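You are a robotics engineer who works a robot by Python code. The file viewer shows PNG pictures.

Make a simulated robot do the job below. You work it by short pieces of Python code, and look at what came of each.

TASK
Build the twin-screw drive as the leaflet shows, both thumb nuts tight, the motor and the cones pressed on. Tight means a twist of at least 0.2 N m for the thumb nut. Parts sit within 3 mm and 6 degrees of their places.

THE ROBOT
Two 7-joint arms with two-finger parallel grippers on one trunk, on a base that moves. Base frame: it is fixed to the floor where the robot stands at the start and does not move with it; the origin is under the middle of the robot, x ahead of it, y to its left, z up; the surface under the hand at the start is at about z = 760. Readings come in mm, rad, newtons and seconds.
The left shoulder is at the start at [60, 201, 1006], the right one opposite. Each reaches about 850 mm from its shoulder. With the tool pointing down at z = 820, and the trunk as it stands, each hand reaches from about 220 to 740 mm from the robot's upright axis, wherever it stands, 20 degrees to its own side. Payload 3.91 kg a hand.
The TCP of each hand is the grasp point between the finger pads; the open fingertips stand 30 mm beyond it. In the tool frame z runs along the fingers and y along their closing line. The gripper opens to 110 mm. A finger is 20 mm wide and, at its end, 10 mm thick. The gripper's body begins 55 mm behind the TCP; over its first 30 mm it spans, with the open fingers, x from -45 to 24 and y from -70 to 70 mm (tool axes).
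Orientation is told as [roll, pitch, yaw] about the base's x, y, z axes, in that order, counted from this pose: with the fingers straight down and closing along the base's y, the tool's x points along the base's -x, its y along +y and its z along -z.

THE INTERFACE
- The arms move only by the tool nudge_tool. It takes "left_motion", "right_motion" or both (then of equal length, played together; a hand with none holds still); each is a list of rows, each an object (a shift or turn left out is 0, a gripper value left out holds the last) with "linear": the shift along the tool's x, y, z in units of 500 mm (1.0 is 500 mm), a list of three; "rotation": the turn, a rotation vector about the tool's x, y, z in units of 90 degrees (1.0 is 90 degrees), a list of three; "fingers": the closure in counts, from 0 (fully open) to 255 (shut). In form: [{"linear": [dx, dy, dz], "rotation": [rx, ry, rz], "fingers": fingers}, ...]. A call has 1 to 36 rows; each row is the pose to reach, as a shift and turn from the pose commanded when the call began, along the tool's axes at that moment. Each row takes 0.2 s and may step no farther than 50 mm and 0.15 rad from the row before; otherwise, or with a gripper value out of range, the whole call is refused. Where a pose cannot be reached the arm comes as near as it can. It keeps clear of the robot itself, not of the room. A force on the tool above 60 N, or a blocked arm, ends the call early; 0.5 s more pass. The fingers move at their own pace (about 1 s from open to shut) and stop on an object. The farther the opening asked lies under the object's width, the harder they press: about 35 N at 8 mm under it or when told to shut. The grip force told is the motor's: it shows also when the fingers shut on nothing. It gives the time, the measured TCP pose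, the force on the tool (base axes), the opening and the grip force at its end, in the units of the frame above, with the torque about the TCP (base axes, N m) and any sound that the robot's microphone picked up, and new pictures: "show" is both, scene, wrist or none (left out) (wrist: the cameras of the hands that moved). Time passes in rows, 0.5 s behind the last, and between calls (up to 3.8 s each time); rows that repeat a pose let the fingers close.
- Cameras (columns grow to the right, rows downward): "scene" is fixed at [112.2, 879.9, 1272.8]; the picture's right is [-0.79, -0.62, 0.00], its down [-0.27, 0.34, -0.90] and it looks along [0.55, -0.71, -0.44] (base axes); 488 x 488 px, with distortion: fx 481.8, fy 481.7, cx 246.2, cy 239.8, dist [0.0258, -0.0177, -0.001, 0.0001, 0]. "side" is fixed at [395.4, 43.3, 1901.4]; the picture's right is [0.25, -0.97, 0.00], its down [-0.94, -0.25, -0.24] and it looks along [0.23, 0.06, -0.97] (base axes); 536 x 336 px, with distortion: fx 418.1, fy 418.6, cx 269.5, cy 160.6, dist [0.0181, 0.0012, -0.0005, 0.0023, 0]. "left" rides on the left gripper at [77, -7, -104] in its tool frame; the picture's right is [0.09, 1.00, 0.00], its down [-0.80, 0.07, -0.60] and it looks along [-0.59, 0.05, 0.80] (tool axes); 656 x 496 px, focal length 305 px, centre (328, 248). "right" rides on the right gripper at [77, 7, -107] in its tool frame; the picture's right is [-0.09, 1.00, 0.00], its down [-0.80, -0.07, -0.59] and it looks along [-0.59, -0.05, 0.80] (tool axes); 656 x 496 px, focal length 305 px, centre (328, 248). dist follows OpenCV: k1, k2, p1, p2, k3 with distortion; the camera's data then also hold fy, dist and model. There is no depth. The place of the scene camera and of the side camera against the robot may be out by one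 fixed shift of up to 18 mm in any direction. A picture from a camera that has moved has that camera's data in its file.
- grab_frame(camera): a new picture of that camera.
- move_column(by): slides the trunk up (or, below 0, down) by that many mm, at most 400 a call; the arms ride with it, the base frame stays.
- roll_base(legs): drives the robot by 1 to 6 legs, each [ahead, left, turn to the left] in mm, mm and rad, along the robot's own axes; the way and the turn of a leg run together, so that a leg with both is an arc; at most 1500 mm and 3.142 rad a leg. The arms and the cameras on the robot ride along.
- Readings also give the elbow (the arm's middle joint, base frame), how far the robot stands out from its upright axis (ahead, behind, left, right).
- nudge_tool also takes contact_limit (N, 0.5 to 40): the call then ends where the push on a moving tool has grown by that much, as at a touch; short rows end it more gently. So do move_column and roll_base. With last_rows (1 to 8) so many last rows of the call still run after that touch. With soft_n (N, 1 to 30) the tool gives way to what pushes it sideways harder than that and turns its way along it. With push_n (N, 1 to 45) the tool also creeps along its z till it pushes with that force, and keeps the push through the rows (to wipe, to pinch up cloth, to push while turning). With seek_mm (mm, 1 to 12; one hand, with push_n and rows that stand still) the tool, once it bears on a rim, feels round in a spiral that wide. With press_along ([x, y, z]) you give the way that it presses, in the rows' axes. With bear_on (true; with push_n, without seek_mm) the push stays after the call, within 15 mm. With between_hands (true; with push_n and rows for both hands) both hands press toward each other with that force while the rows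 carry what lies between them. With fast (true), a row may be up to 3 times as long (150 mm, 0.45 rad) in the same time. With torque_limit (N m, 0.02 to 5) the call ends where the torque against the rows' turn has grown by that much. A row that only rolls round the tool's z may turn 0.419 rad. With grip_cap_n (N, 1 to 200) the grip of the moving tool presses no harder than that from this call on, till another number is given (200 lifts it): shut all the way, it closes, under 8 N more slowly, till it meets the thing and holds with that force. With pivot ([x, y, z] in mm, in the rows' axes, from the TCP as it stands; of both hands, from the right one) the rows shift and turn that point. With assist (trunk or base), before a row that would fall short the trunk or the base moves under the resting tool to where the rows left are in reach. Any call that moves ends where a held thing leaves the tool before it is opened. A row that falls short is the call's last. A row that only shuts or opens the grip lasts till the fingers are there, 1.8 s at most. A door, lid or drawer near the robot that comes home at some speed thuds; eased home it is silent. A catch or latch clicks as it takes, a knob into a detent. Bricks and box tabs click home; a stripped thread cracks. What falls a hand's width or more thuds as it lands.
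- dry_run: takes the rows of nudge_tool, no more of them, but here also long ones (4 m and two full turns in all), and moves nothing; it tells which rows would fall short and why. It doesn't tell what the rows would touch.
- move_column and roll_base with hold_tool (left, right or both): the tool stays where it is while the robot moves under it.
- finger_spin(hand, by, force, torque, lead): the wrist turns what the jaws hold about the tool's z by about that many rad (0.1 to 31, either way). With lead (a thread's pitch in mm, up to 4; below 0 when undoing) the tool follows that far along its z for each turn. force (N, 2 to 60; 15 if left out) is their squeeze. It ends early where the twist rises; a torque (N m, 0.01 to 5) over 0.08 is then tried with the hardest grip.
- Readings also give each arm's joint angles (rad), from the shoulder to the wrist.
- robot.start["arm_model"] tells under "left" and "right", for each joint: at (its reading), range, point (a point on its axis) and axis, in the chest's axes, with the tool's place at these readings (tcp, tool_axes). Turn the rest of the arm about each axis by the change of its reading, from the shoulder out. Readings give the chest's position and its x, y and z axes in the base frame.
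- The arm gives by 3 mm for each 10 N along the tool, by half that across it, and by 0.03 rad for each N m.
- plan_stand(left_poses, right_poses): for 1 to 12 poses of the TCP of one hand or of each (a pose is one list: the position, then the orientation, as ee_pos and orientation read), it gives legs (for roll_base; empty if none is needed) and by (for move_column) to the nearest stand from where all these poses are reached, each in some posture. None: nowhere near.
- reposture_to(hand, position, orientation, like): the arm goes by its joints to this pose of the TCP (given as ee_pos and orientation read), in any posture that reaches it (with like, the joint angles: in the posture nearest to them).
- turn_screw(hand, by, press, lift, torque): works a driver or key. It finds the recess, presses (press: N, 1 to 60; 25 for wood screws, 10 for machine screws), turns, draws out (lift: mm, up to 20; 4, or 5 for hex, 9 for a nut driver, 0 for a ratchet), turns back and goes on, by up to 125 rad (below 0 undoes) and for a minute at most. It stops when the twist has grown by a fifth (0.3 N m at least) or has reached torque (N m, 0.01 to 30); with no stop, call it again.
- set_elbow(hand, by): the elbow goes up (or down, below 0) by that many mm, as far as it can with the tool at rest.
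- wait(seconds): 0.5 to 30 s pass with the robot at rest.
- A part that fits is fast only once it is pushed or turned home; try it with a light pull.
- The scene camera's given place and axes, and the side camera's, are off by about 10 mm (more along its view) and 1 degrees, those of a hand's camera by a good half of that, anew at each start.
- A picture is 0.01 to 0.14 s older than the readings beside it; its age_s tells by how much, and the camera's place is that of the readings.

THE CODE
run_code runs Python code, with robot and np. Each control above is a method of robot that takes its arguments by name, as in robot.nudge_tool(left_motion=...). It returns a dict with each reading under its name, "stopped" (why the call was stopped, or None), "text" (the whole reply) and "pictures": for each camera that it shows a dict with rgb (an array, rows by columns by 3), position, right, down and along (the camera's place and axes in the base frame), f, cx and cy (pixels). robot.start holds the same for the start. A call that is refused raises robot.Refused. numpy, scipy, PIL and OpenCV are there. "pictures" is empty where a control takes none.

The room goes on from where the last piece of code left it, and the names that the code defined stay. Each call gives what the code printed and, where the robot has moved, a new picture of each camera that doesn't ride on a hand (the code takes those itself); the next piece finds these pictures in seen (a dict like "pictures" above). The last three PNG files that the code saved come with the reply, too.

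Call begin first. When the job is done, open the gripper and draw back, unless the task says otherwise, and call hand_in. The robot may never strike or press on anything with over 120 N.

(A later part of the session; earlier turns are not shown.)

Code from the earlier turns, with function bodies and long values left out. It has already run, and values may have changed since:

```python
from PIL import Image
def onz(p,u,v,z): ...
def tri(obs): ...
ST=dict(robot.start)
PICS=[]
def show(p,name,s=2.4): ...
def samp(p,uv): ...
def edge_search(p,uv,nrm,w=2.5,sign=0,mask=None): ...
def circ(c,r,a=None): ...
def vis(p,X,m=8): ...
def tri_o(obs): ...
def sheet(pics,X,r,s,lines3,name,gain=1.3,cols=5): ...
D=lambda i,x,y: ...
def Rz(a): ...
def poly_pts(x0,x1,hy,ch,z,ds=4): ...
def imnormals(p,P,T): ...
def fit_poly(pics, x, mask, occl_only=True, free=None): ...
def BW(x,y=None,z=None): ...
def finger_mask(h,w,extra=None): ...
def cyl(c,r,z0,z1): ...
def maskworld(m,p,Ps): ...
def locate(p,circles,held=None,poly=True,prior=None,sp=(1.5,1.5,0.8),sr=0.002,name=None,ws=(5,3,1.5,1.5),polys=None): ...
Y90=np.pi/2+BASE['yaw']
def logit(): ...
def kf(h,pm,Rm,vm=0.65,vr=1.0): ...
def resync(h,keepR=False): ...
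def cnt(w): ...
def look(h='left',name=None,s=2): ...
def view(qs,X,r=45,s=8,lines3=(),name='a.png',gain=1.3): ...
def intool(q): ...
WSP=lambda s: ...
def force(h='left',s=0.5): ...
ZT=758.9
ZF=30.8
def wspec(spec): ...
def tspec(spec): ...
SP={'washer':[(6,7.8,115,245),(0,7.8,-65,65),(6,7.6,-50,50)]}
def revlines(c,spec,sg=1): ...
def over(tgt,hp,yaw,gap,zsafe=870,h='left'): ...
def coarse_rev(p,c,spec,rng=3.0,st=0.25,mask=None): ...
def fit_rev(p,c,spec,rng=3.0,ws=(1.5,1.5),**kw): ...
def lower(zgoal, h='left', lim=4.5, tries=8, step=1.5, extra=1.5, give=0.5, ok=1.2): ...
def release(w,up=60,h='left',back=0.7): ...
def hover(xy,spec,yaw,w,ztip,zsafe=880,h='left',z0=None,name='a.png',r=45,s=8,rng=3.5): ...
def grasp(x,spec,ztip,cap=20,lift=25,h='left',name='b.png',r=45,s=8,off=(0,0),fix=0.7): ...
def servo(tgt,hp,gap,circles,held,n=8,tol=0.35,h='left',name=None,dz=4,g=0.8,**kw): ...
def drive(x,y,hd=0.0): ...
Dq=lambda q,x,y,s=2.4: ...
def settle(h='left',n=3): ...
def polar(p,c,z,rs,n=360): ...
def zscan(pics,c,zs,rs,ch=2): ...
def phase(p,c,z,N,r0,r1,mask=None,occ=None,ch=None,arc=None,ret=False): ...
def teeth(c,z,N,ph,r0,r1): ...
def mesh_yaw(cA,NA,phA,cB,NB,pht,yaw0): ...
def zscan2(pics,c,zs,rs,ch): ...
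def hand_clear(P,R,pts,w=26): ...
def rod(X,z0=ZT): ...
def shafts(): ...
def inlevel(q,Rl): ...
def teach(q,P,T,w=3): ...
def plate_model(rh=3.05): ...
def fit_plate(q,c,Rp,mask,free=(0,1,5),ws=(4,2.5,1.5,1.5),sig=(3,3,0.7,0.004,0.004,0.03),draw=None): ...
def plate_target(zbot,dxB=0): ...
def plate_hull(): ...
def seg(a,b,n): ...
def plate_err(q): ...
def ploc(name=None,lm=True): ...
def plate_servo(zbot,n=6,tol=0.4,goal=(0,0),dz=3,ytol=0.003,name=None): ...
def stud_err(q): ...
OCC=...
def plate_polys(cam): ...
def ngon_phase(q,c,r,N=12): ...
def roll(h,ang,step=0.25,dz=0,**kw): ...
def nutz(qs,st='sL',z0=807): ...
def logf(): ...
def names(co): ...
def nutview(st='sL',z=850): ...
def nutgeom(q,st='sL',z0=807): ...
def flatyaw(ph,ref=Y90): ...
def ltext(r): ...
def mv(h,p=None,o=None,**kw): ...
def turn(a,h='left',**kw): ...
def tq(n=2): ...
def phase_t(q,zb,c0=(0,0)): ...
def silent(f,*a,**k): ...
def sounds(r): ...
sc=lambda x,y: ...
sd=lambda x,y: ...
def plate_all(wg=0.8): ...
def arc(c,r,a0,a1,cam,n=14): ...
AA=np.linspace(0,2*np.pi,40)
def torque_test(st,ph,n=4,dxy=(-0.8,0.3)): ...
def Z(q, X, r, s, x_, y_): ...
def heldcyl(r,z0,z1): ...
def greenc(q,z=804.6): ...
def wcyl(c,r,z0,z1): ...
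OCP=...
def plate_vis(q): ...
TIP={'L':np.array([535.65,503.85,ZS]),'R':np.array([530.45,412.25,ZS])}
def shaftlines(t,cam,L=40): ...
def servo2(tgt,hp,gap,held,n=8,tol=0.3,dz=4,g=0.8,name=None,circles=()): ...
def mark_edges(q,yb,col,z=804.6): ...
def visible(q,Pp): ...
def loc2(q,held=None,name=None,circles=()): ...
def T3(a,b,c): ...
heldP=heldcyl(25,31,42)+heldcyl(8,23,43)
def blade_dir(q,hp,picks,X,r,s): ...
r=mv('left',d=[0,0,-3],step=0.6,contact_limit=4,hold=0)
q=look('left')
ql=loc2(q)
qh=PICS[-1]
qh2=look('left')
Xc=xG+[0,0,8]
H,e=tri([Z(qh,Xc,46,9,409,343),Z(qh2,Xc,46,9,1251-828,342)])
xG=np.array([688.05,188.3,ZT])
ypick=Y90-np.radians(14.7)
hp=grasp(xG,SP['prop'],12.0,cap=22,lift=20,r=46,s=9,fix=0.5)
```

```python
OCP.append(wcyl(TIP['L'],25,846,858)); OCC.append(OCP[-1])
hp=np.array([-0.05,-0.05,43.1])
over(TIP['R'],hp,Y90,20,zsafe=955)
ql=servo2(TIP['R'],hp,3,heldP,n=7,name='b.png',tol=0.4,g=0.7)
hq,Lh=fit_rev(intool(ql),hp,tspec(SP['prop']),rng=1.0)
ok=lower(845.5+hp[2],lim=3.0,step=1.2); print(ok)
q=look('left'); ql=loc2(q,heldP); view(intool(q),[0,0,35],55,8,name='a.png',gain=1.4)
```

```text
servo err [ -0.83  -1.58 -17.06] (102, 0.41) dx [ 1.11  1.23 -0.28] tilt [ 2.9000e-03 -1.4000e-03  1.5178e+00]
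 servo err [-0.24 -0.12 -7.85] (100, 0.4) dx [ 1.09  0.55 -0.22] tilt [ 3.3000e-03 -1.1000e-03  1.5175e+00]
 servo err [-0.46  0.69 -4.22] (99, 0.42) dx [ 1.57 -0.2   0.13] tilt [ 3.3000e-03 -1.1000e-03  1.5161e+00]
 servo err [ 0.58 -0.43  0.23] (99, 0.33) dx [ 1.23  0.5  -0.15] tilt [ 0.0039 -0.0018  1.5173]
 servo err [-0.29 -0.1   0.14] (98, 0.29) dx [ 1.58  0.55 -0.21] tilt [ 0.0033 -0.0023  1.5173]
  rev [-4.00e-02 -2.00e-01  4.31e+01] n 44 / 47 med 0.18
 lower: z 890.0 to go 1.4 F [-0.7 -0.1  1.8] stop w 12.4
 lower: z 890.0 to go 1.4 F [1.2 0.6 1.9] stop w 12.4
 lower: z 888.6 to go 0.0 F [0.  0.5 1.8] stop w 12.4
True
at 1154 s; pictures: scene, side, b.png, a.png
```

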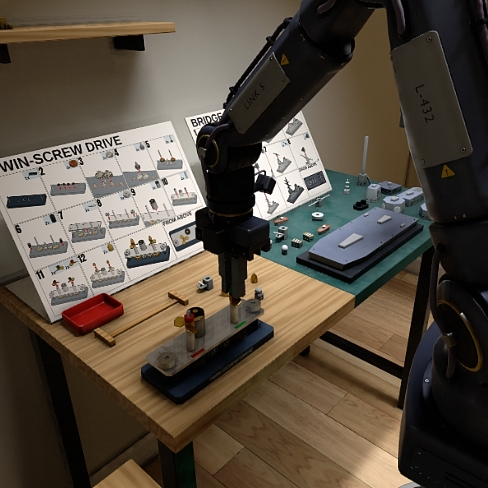

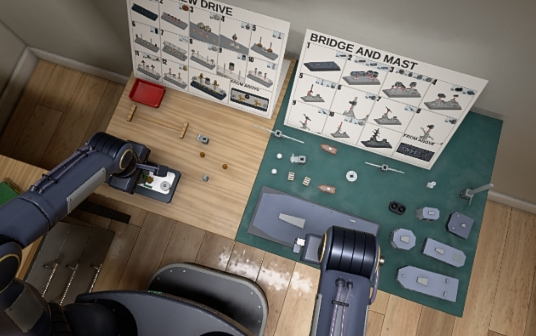

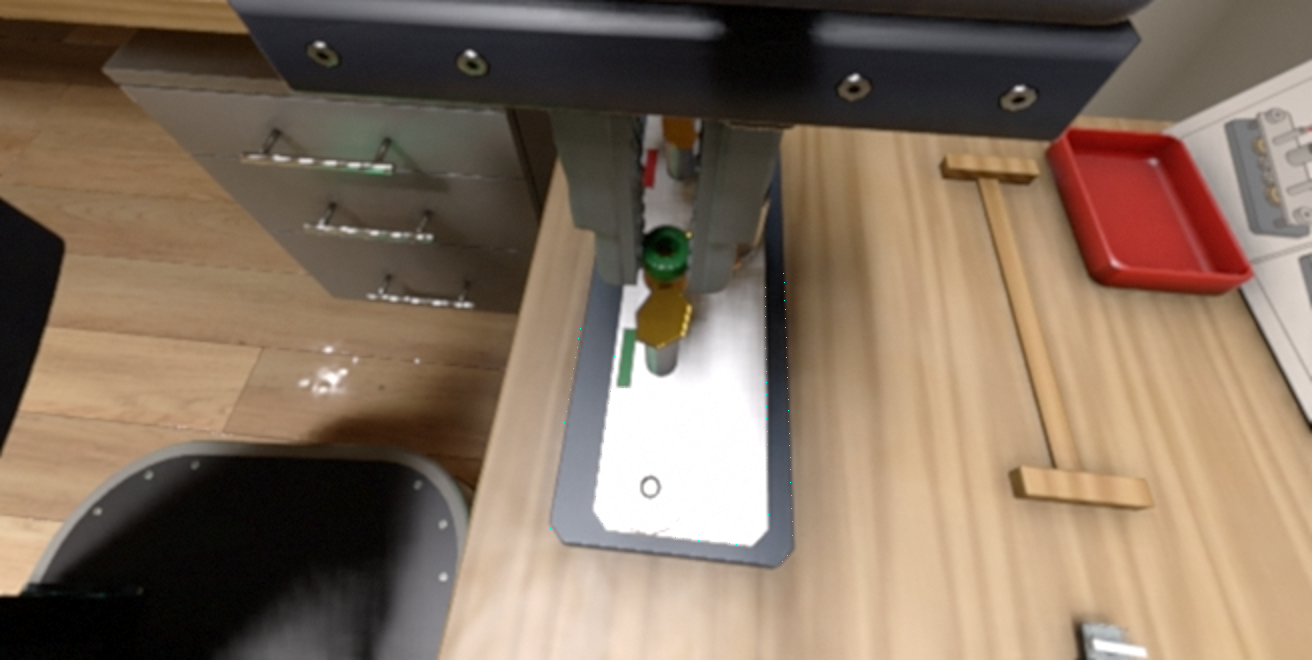

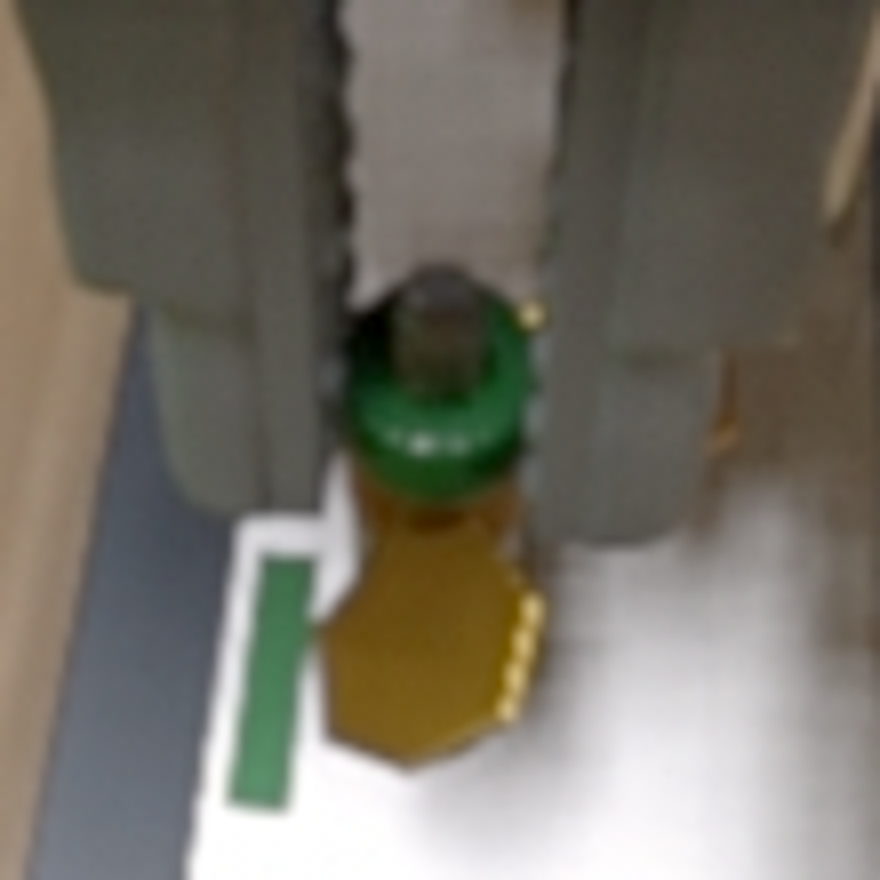

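```python
bd=blade_dir(ql,hp,[(407,772,6.7),(328,738,4.9),(515,718,9.1)],np.array([0,0,35.]),55,8); print(bd)
da=np.radians(bd[0][0]+93.3)
if 0.02<abs(da)<0.2: turn(da)
release(22,up=62,back=0.5)
q=look('left'); ql=loc2(q); view(ql,TIP['R']-[0,0,15],50,8,name='c.png',gain=1.4)
OCP.append(wcyl(TIP['R'],25,846,858)); OCC.append(OCP[-1])
c1=np.array([642.3,308,ZT])
mv('left',[c1[0],c1[1],950],[0,0,Y90],w=40,quiet=True)
mv('left',[c1[0],c1[1],ZT+ZF+30],step=25,hold=3); qh=look('left')
mv('left',None,[0,0,0.0],quiet=True,hold=3); qh2=look('left')
Xc=c1+[0,0,10]
view([qh,qh2],Xc,30,14,name='a.png',gain=1.6); show(qh,'b.png')
```

```text
[(np.float64(-93.4), np.float64(23.8)), (np.float64(-107.9), np.float64(22.0)), (np.float64(-75.1), np.float64(21.5))]
left pos [527.5, 411.0, 889.6] ori [0.0, -0.001, 1.516] F [-0.4, -0.4, -0.3] T [0.0, 0.03, -0.02] w 22.2 ff 0.0 stop None
left pos [640.7, 308.6, 819.1] ori [0.0, -0.001, 1.516] F [-0.2, 0.3, -0.9] T [-0.03, 0.01, 0.0] w 40.4 ff 0.0 stop None
at 1164 s; pictures: scene, side, c.png, a.png, b.png
```

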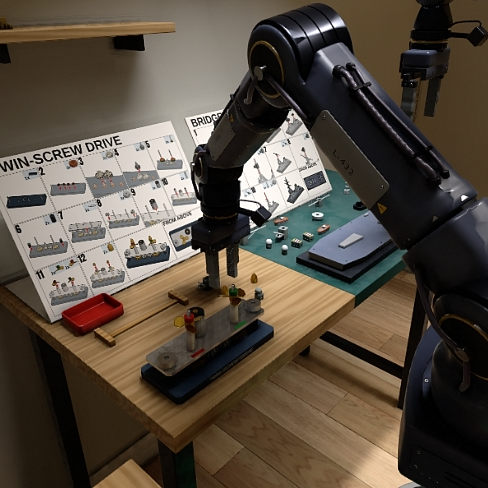

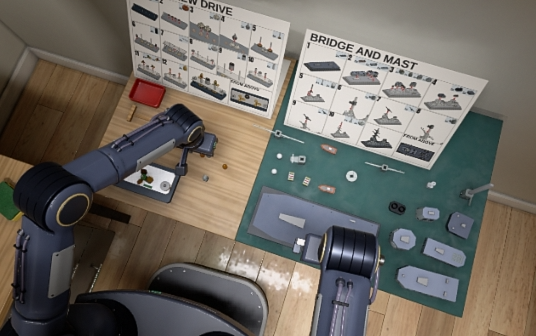

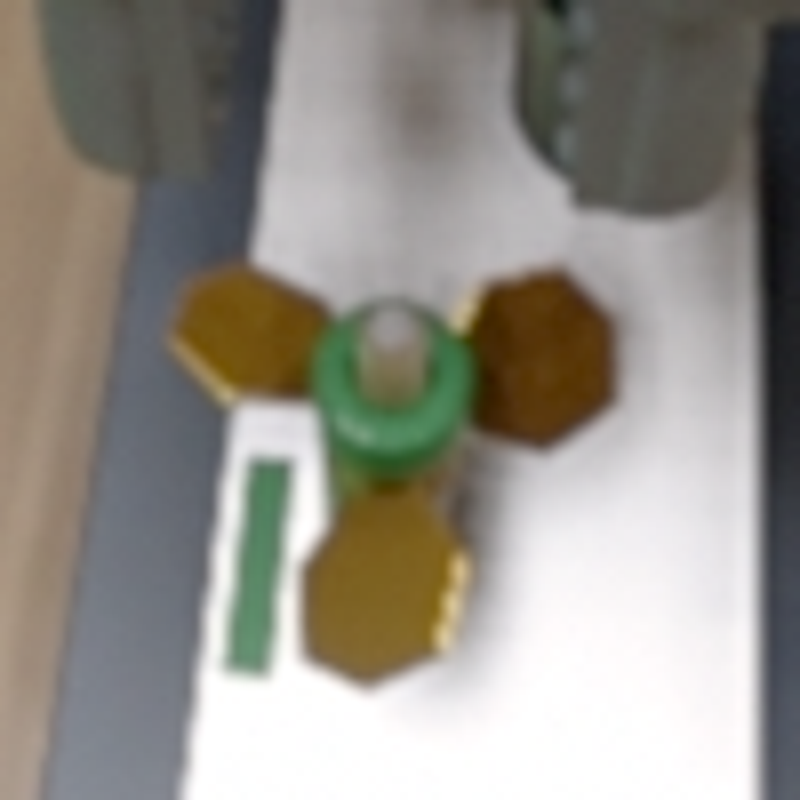

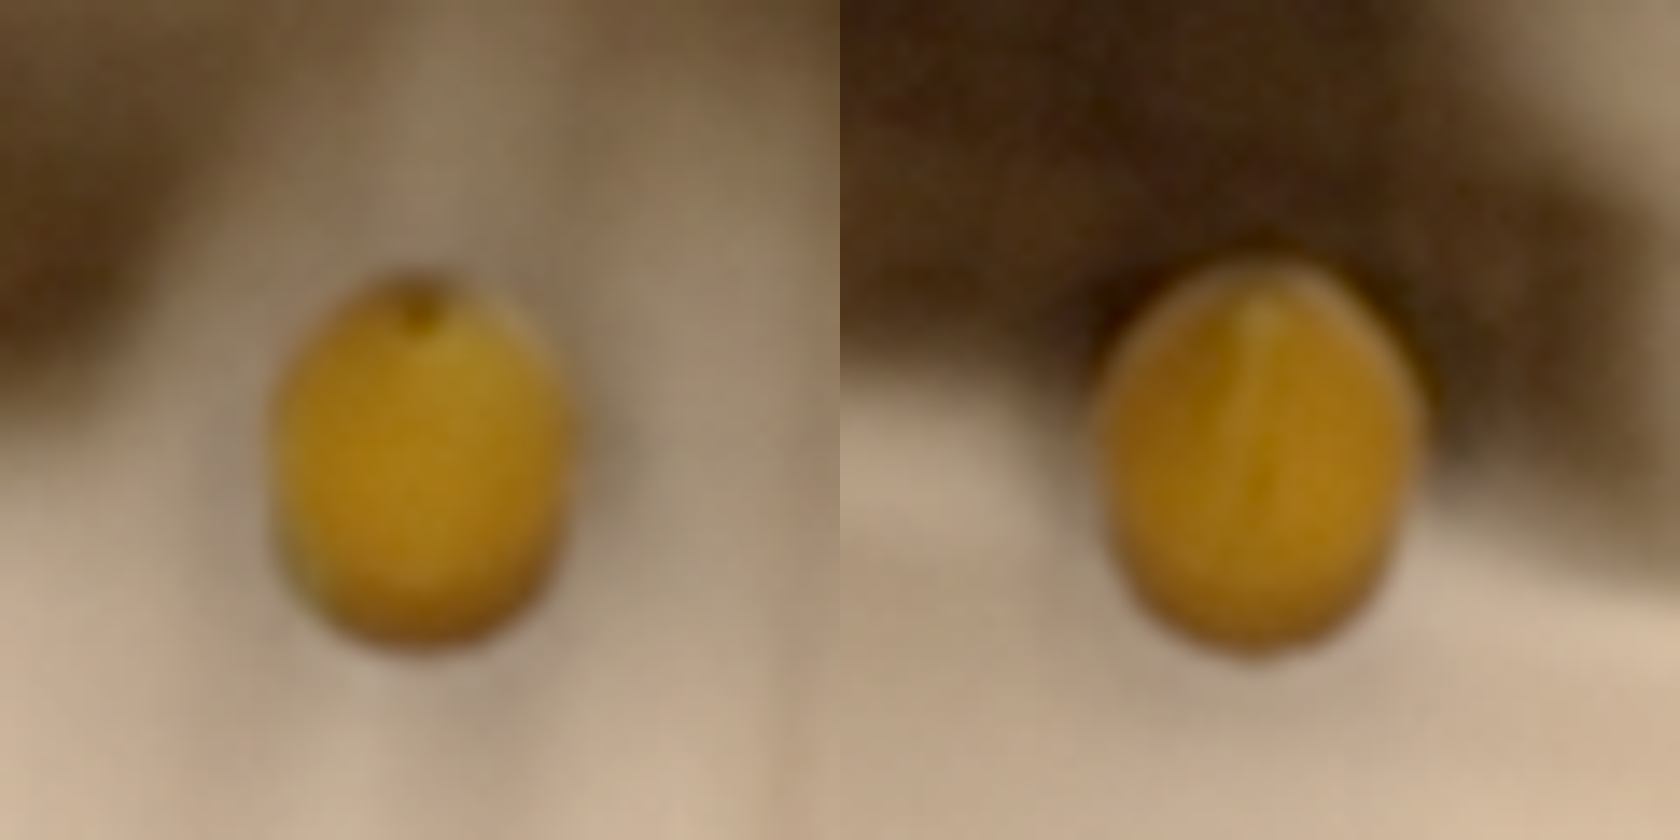

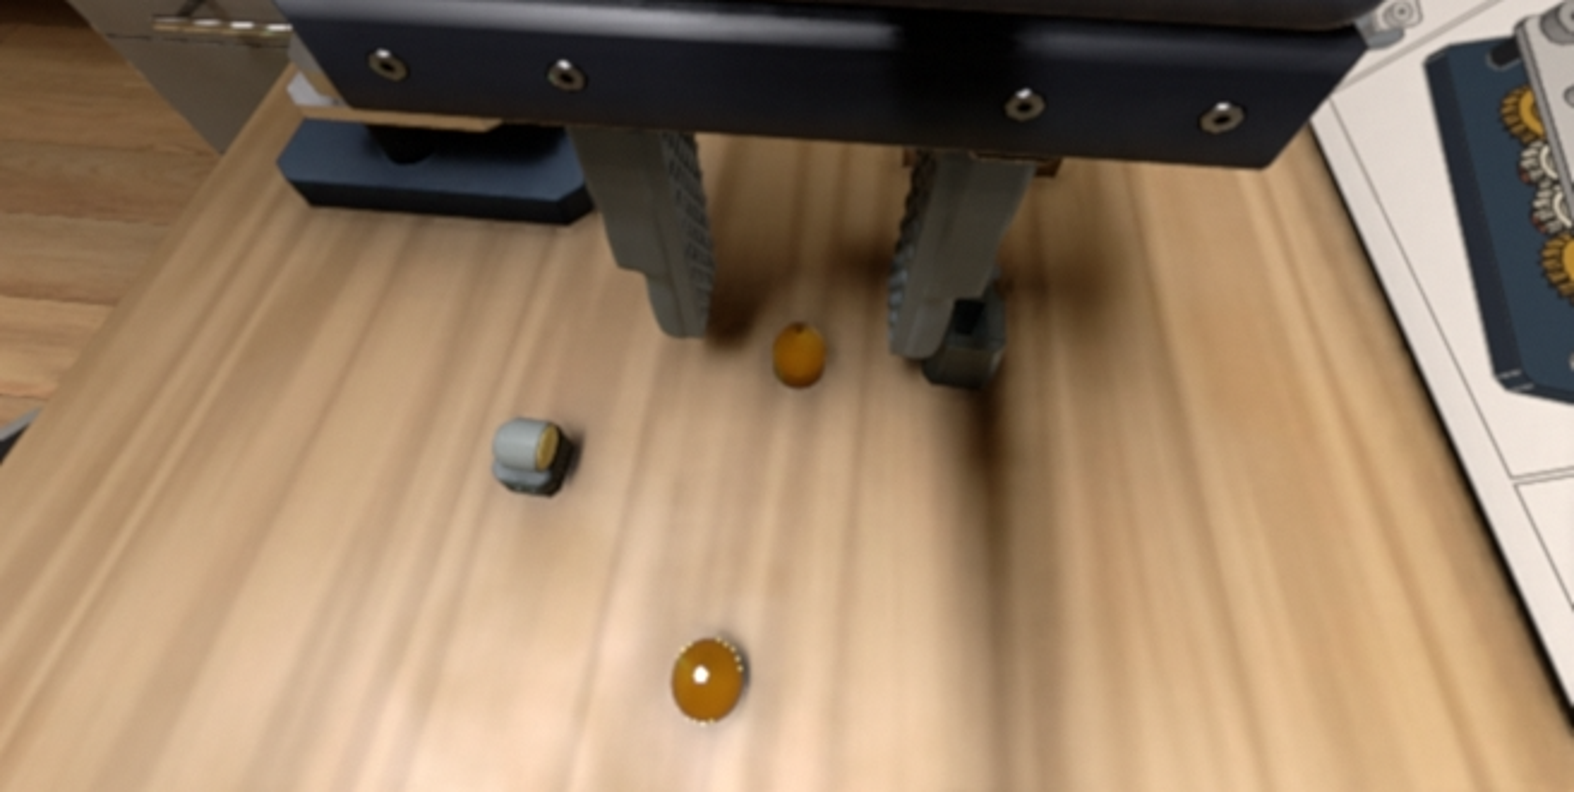

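```python
A_,e=tri([Z(qh,Xc,30,14,418,315),Z(qh2,Xc,30,14,1258-840,310)]); print(A_,e,A_[2]-ZT)
print(onz(*Z(qh,Xc,30,14,420,657),ZT),onz(*Z(qh2,Xc,30,14,1255-840,660),ZT))
print([onz(*Z(qh,Xc,30,14,*p_),ZT+9) for p_ in [(267,440),(577,440)]],[onz(*Z(qh2,Xc,30,14,p_[0]-840,p_[1]),ZT+9) for p_ in [(1093,425),(1428,430)]])
```

```text
[642.2 307.8 779.3] [0.1 0.1] 20.399999999999977
[642.64009553 301.25810616 758.9       ] [635.41233969 307.07382883 758.9       ]
[array([635.76838124, 307.20847253, 767.9       ]), array([649.17896176, 307.65135074, 767.9       ])] [array([641.76348311, 314.77259259, 767.9       ]), array([642.84393302, 300.27483149, 767.9       ])]
at 1164 s; pictures: none, as the robot has not moved
```

```python
SP['cone']=[(0.2,6.7,-75,75)]
xC=np.array([642.3,307.75,ZT])
mv('left',None,[0,0,Y90],w=23,quiet=True,hold=3)
hp=grasp(xC,SP['cone'],2.6,cap=25,lift=20,r=32,s=12,fix=0.5); print(hp,ST['left_width'])
```

```text
left pos [641.8, 308.0, 790.9] ori [0.0, -0.003, 1.511] F [0.9, -0.5, 0.6] T [0.01, 0.02, 0.02] w 23.3 ff 0.0 stop None
  rev [-0.43  0.35 33.08] n 23 / 23 med 0.13
left pos [642.6, 307.3, 791.4] ori [-0.003, 0.004, 1.512] F [-1.5, -0.9, 1.3] T [0.0, 0.03, -0.01] w 13.1 ff 22.5 stop None
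  rev [-0.27 -0.   33.02] n 22 / 23 med 0.16
left pos [641.0, 307.0, 812.2] ori [-0.003, 0.003, 1.512] F [-0.3, -0.4, 0.9] T [-0.02, 0.03, -0.02] w 13.1 ff 21.9 stop None
  rev [ 0.26  0.14 33.02] n 21 / 23 med 0.22
[-5.45861692e-03  7.00783011e-02  3.30208297e+01] 13.1
at 1173 s; pictures: scene, side, b.png
```

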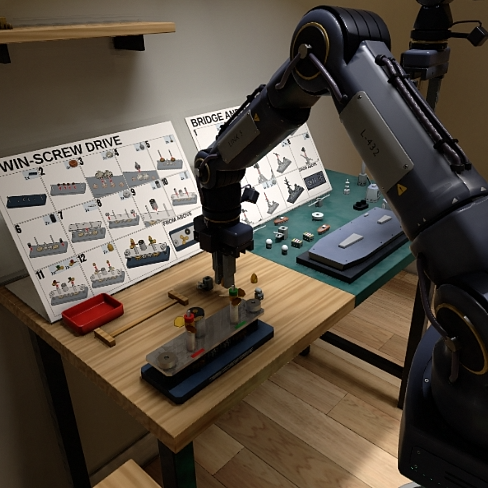

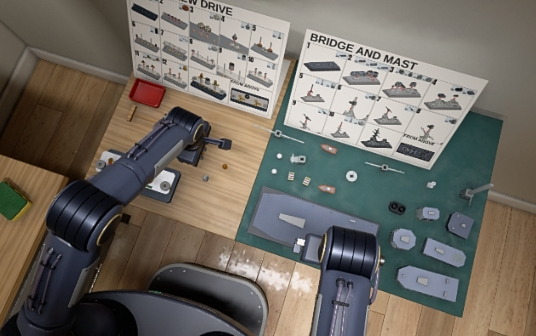

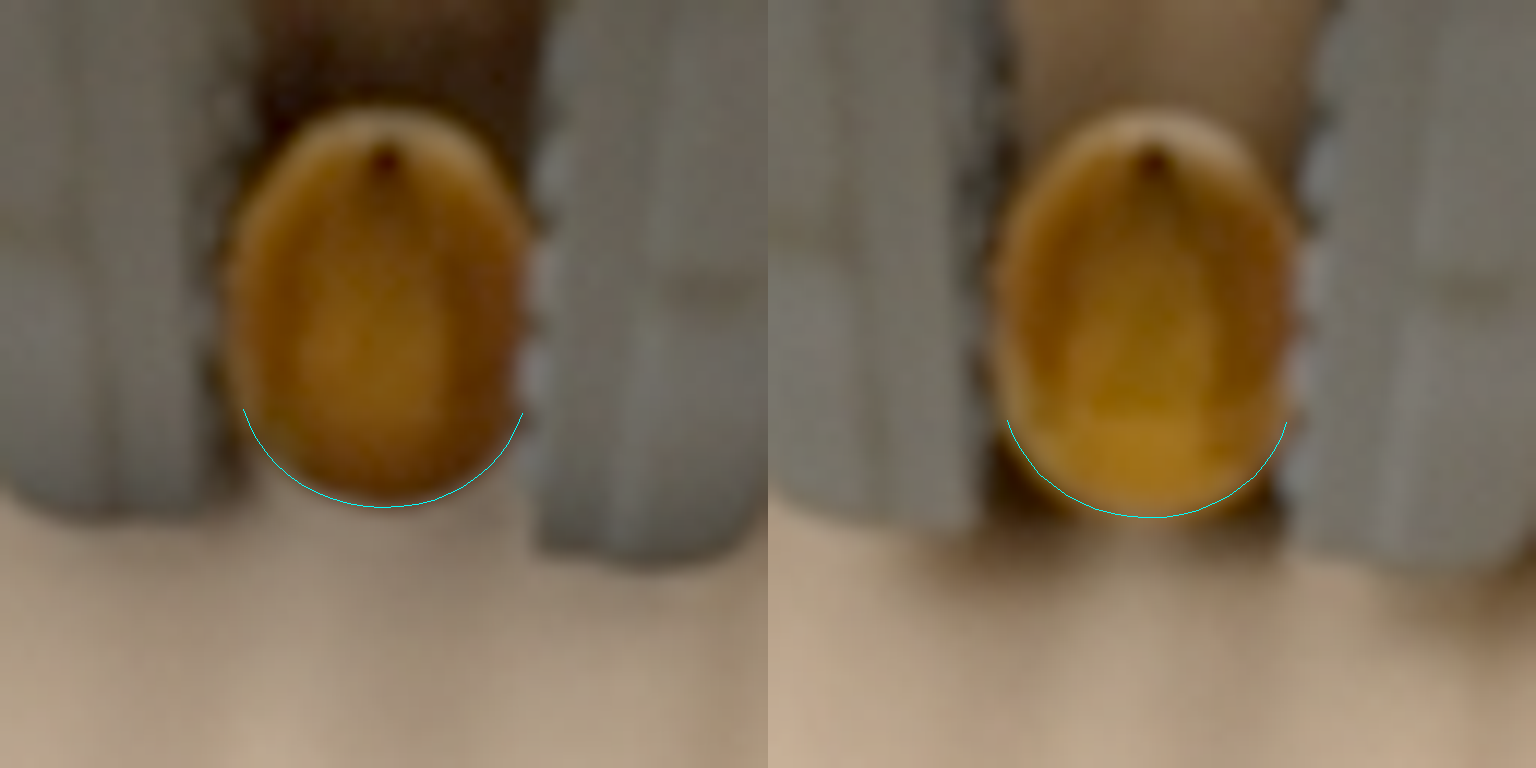

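```python
hp=np.array([-0.2,0.05,33.05]); heldC=heldcyl(8.5,12,34.5)
over(TIP['L'],hp,Y90,22,zsafe=950)
ql=servo2(TIP['L'],hp,21,heldC,n=2,name='b.png',tol=0.4,g=0.7)
hq,Lh=fit_rev(intool(ql),hp,tspec(SP['cone']),rng=1.0)
Lh=Lh+[circ(hp-[0,0,20.4],0.5,AA)]
im1=view(ql,TIP['L']+[0,0,12],40,11,lines3=shaftlines(TIP['L'],ql['position'],8)+[circ(TIP['L']-[0,0,9.3],6.7,AA)]+[L_@ql['Rt'].T+ql['P'] for L_ in Lh],name=None,gain=1.4)
Image.fromarray(np.hstack([im1,view(ql,TIP['L']+[0,0,12],40,11,name=None,gain=1.4)])).save('a.png')
```

```text
servo err [-0.85 -0.09 -0.81] (95, 0.26) dx [ 1.24 -0.04  0.12] tilt [4.1000e-03 8.0000e-04 1.5153e+00]
 servo err [-0.86 -0.09 -0.48] (93, 0.31) dx [ 1.76 -0.07  0.46] tilt [0.0035 0.0017 1.515 ]
  rev [ 0.79 -0.64 33.05] n 21 / 23 med 0.4
at 1178 s; pictures: scene, side, b.png, a.png
```

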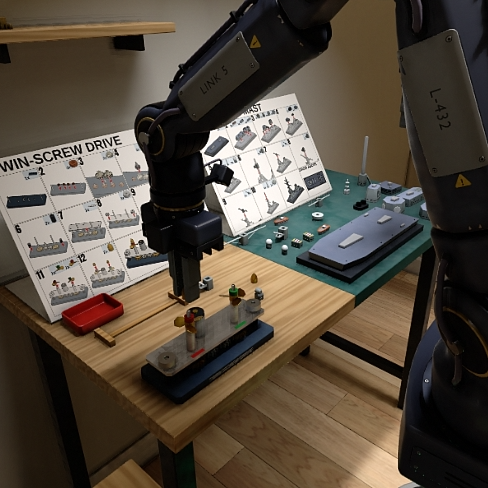

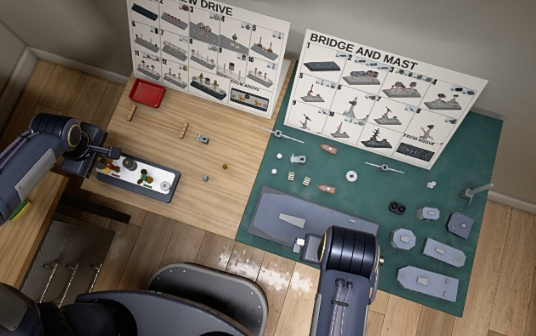

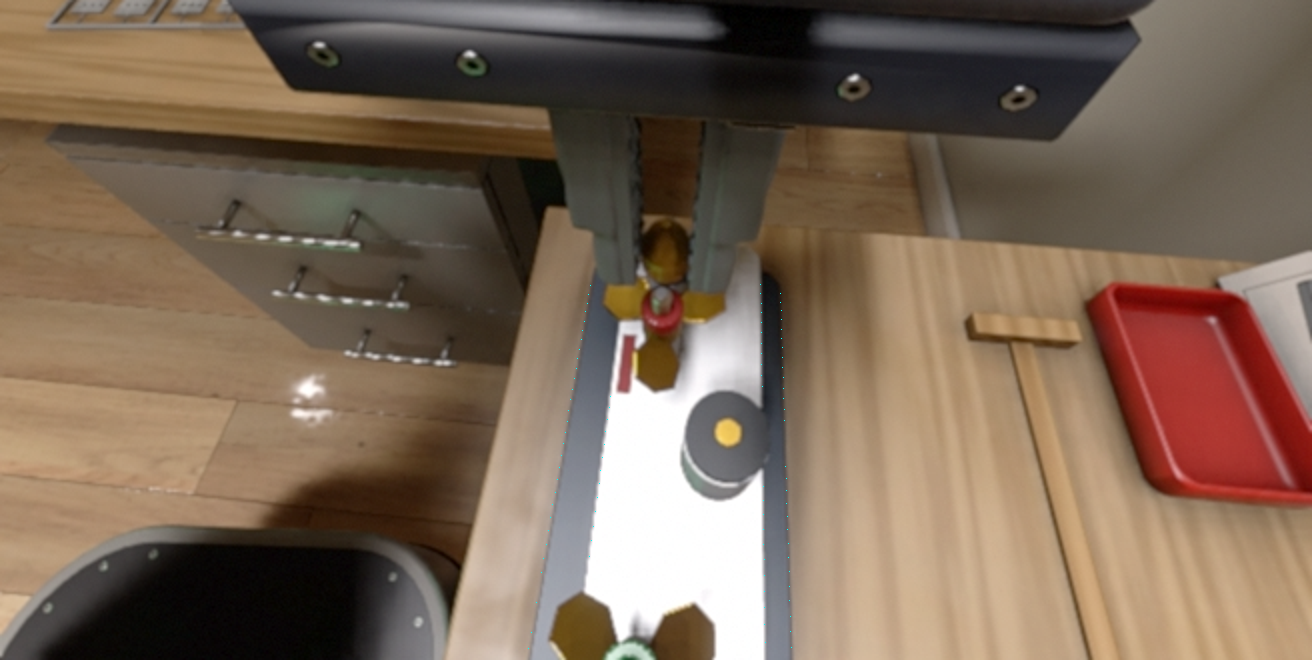

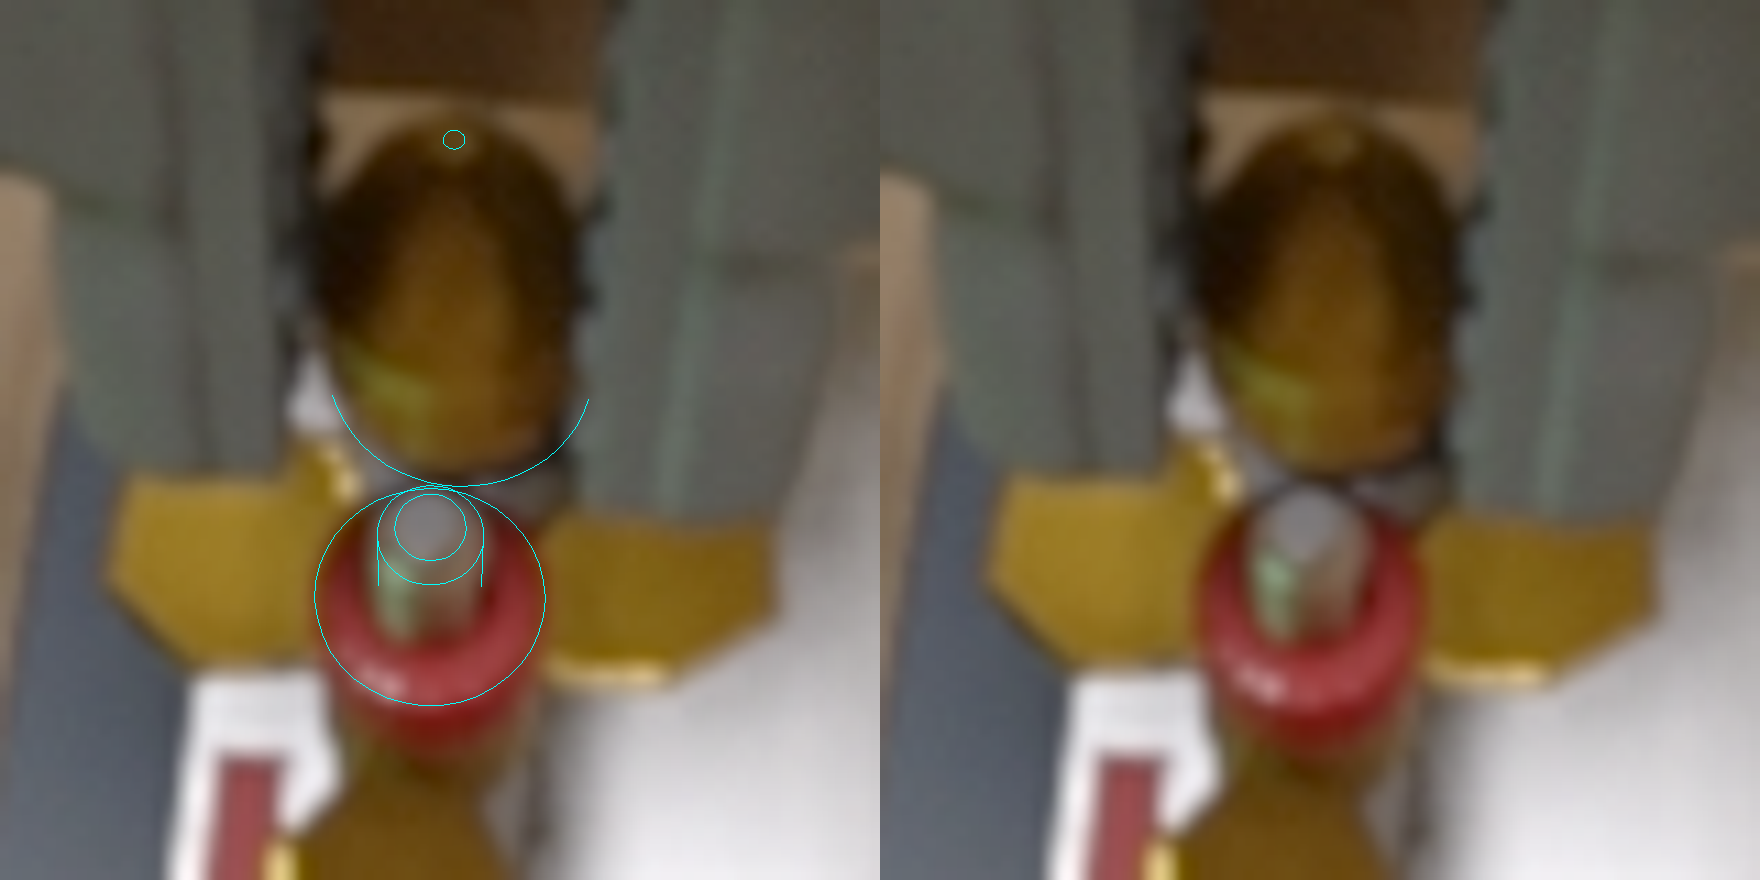

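```python
tg=TIP['L']+[-0.15,0.3,0]; hp=np.array([-0.1,0.05,33.05])
ql=servo2(tg,hp,2.5,heldC,n=8,tol=0.35,g=0.7)
r=mv('left',d=[0,0,-14],step=0.6,contact_limit=4,hold=0)
tq(1); print('cone bottom',ST['left_ee_pos'][2]-hp[2])
q=look('left'); ql=loc2(q,heldC); print(ql['P']+ql['Rt']@hp); view(intool(q),[0,0,30],40,10,name='a.png',gain=1.5)
```

```text
servo err [ -1.     0.24 -19.05] (94, 0.29) dx [ 1.75 -0.07  0.46] tilt [0.0035 0.002  1.5151]
 servo err [-0.7   0.79 -8.15] (93, 0.33) dx [ 1.98 -0.52  0.43] tilt [0.0033 0.0027 1.5155]
 servo err [ 0.09  1.63 -3.97] (92, 0.31) dx [ 1.63 -1.65  0.11] tilt [0.0032 0.0038 1.5157]
 servo err [-1.06  0.56 -0.23] (91, 0.31) dx [ 2.22 -1.37  0.28] tilt [0.003  0.0039 1.5147]
 servo err [ 0.46 -0.24 -0.03] (94, 0.31) dx [ 1.45 -0.66  0.21] tilt [0.0033 0.0036 1.5155]
 servo err [ 0.45 -0.2  -0.07] (93, 0.34) dx [ 1.19 -0.31  0.2 ] tilt [0.0035 0.0035 1.5154]
 servo err [ 0.44 -0.18 -0.08] (94, 0.33) dx [ 0.97 -0.03  0.2 ] tilt [0.0035 0.0034 1.5155]
 servo err [ 0.49 -0.1  -0.  ] (91, 0.36) dx [0.73 0.12 0.13] tilt [0.0033 0.0033 1.5147]
left pos [534.6, 503.1, 899.2] ori [-0.003, 0.006, 1.512] F [-0.4, -0.3, 3.2] T [-0.08, 0.05, -0.01] w 13.1 ff 22.3 stop stopped in row 21 (left hand): the force on the tool changed by as much as was asked; the commanded pose now lies on the row's line, as far along as the tool got
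   SOUND ['heard: snap']
 pos [534.7, 503.1, 899.2] yaw 1.512 F [-1. -1.  3.] T [-0.05  0.03 -0.03] w 13.1 ff 22.4
cone bottom 866.1500000000001
[535.38974812 504.16497059 866.16457195]
at 1187 s; pictures: scene, side, a.png
```

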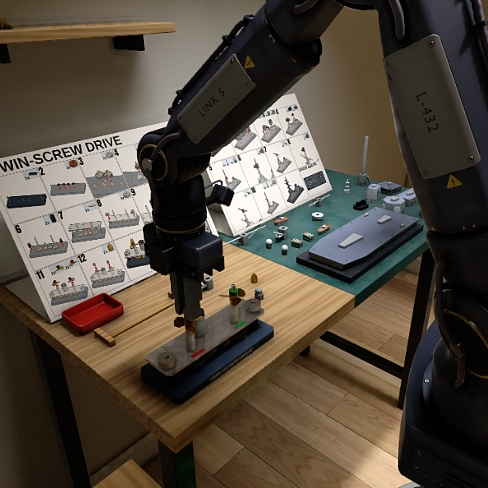

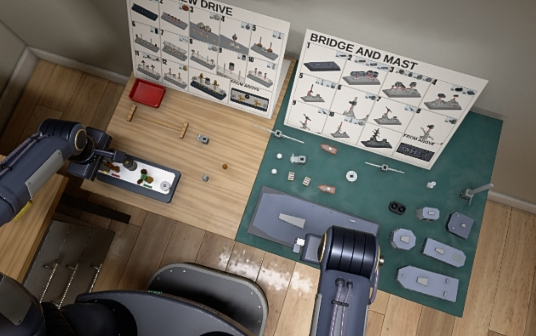

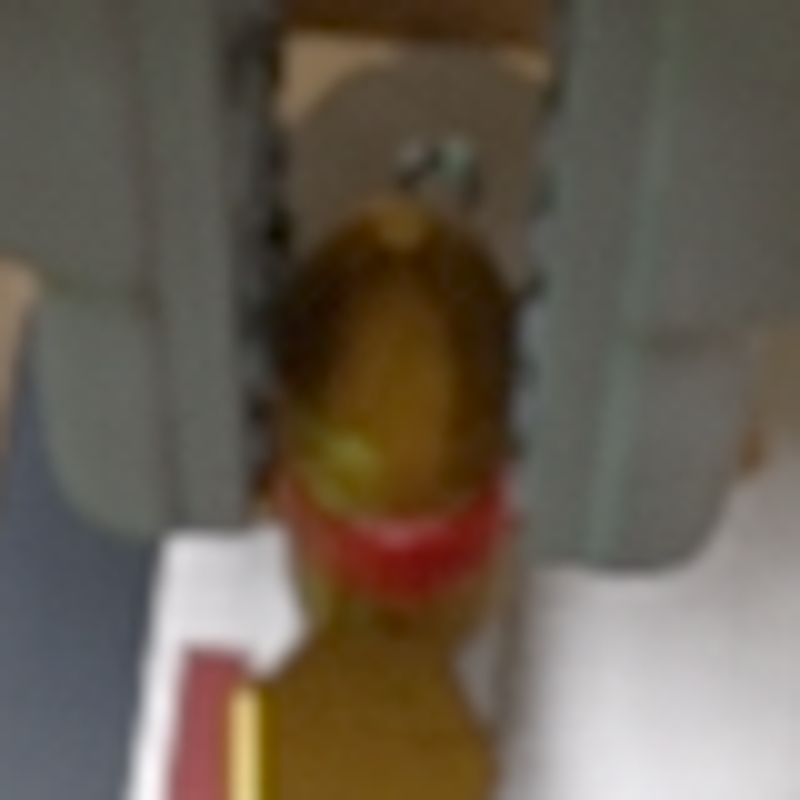

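```python
r=mv('left',d=[0,0,-3.5],step=0.6,contact_limit=9,hold=1); tq(1); print('cone bottom',ST['left_ee_pos'][2]-hp[2])
q2=look('left'); ql=loc2(q2,heldC); print(ql['P']+ql['Rt']@hp)
Image.fromarray(np.hstack([view(intool(g),[0,0,30],40,10,name=None,gain=1.5) for g in (q,q2)])).save('a.png')
```

```text
left pos [535.0, 503.7, 898.0] ori [-0.001, 0.004, 1.512] F [-0.2, -0.4, -1.0] T [-0.02, 0.04, -0.01] w 13.1 ff 22.4 stop stopped in row 7 (left hand): the force on the tool changed by as much as was asked; the commanded pose now lies on the row's line, as far along as the tool got
 pos [535.0, 503.8, 898.0] yaw 1.512 F [-0.3 -0.2 -1.5] T [-0.04  0.06 -0.01] w 13.1 ff 22.6
cone bottom 864.95
[536.39014887 503.93030962 865.3547342 ]
at 1189 s; pictures: scene, side, a.png
```

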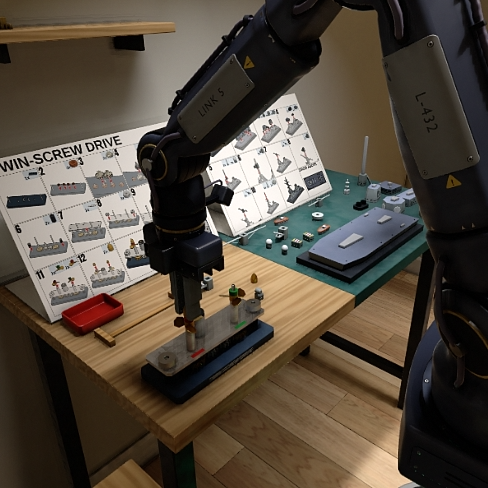

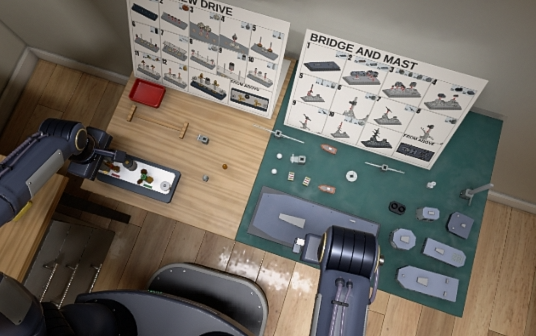

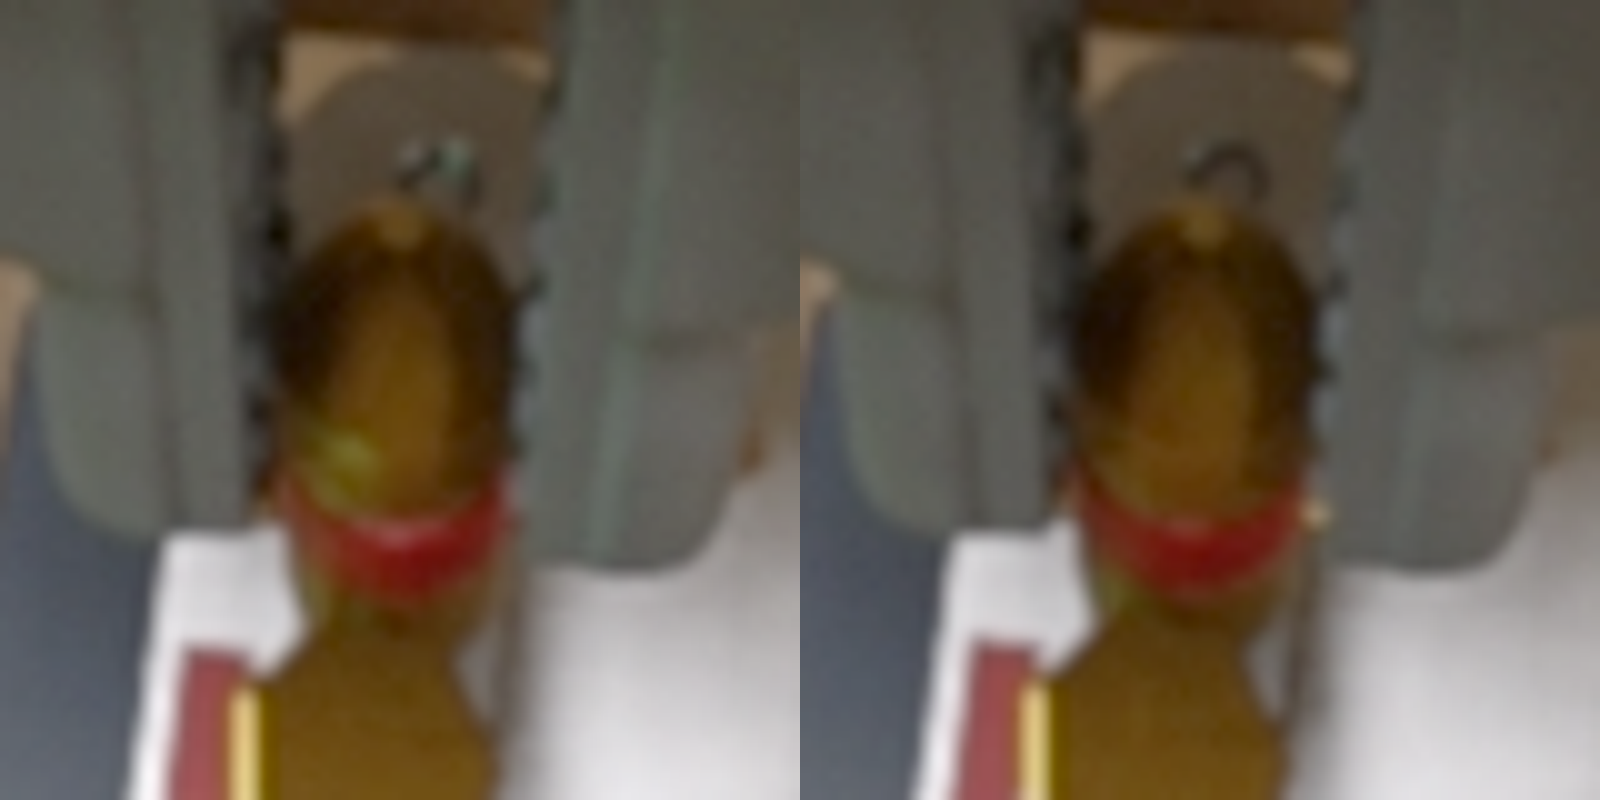

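```python
mv('left',w=0,grip_cap_n=200,quiet=True)
for i in range(3):
    r=mv('left',d=[0,0,-1.5],step=0.5,hold=1,quiet=True); F,T=tq(1)
    if F[2]>10: break
q3=look('left'); ql=loc2(q3,heldC); print(ql['P']+ql['Rt']@hp)
mv('left',d=[0,0,F[2]*0.3],step=1,quiet=True); tq(1)
mv('left',d=[0,0,1.0],step=0.5,quiet=True); tq(1)
mv('left',d=[0,0,-1.3],step=0.5,quiet=True); tq(1)
q4=look('left')
Image.fromarray(np.hstack([view(intool(g),[0,0,30],30,10,name=None,gain=1.5) for g in (q2,q3,q4)])).save('a.png')
```

```text
pos [535.1, 503.7, 898.0] yaw 1.512 F [-0.8 -1.6  2.7] T [-0.04  0.06  0.02] w 13.1 ff 21.9
 pos [535.5, 503.5, 897.9] yaw 1.512 F [-2.6  0.6  7.3] T [ 0.01  0.14 -0.03] w 13.1 ff 22.2
 pos [535.0, 503.9, 897.8] yaw 1.513 F [-0.7  0.1  9. ] T [-0.04  0.05  0.03] w 13.1 ff 22.4
[536.56083056 504.92446639 862.14877462]
 pos [535.1, 503.6, 897.8] yaw 1.513 F [-0.5  0.3  6.8] T [-0.04  0.01  0.  ] w 13.1 ff 22.3
 pos [534.8, 503.5, 897.9] yaw 1.513 F [-0.3  0.1  0.8] T [ 0.02 -0.02  0.04] w 13.1 ff 22.2
 pos [535.3, 502.7, 897.3] yaw 1.513 F [0.9 1.  4.6] T [ 0.05  0.02 -0.02] w 13.1 ff 22.2
at 1198 s; pictures: scene, side, a.png
```

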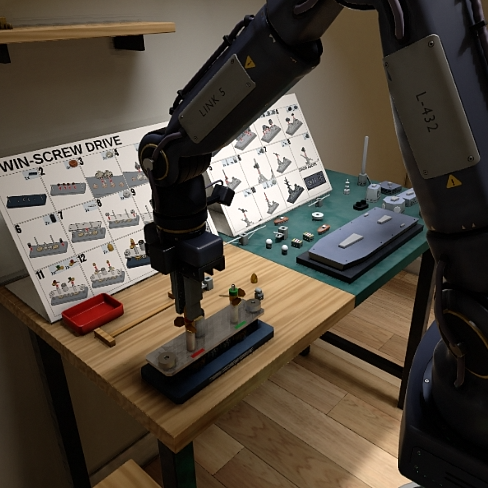

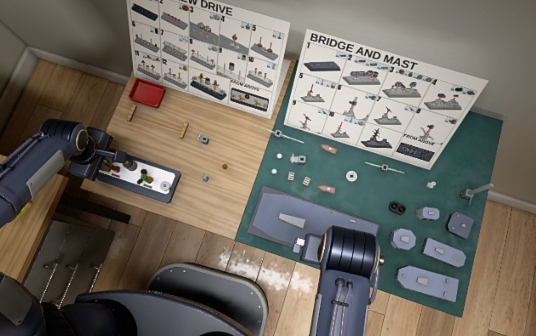

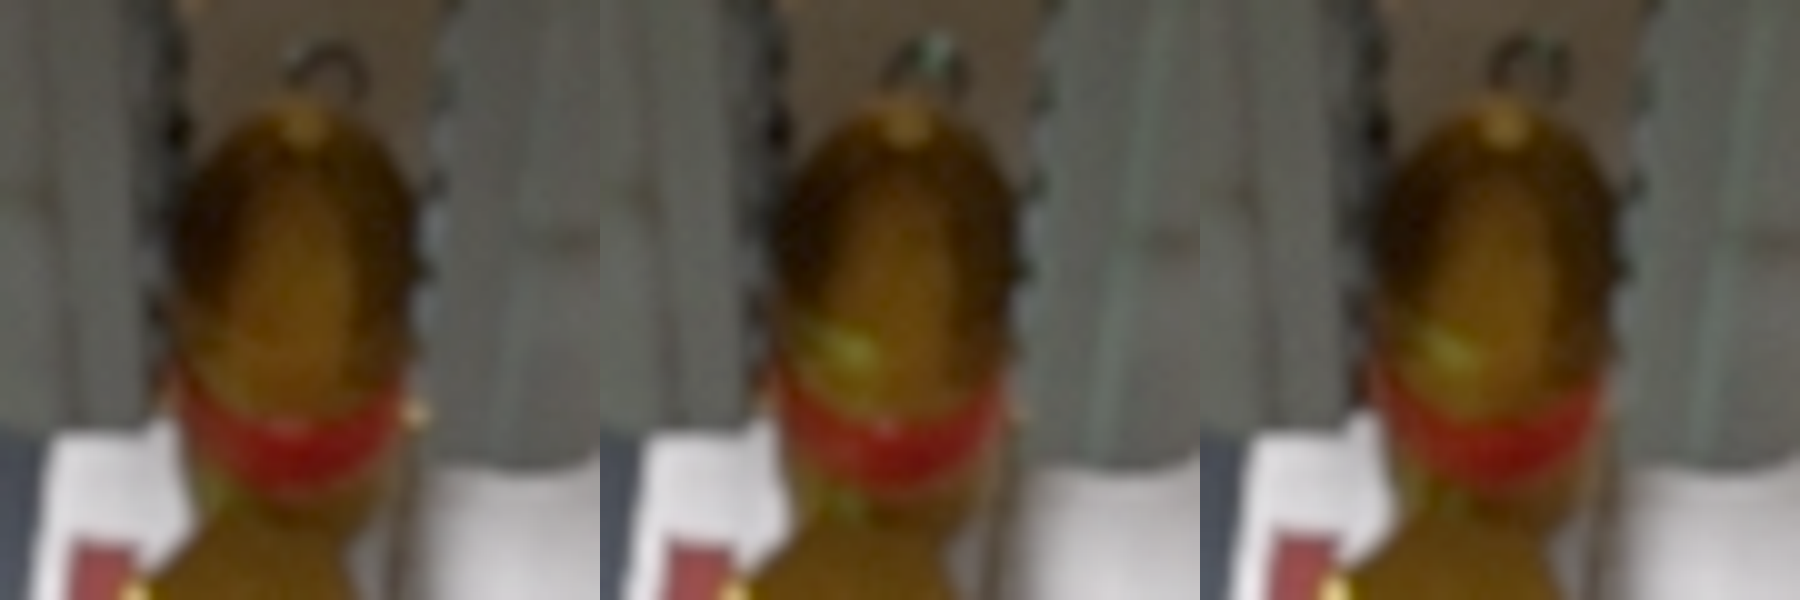

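```python
mv('left',d=[0,0,1.4],step=0.7,quiet=True); tq(1)
mv('left',d=[0,0,1.0],step=0.5,quiet=True); tq(2)
q5=look('left')
mv('left',d=[0,0,-2.6],step=0.7,quiet=True); tq(1)
q6=look('left')
Image.fromarray(np.hstack([view(intool(g),[0,0,30],30,10,name=None,gain=1.5) for g in (q4,q5,q6)])).save('a.png')
```

```text
pos [535.8, 502.7, 897.4] yaw 1.51 F [-0.4  1.4  1.9] T [ 0.03  0.11 -0.01] w 13.1 ff 22.4
 pos [535.2, 502.7, 897.5] yaw 1.51 F [-0.1  0.2 -1.8] T [ 0.   -0.01  0.  ] w 13.1 ff 22.1
 pos [535.6, 503.2, 897.3] yaw 1.51 F [-1.7  0.   8.2] T [-0.04  0.03  0.02] w 13.1 ff 22.2
at 1203 s; pictures: scene, side, a.png
```

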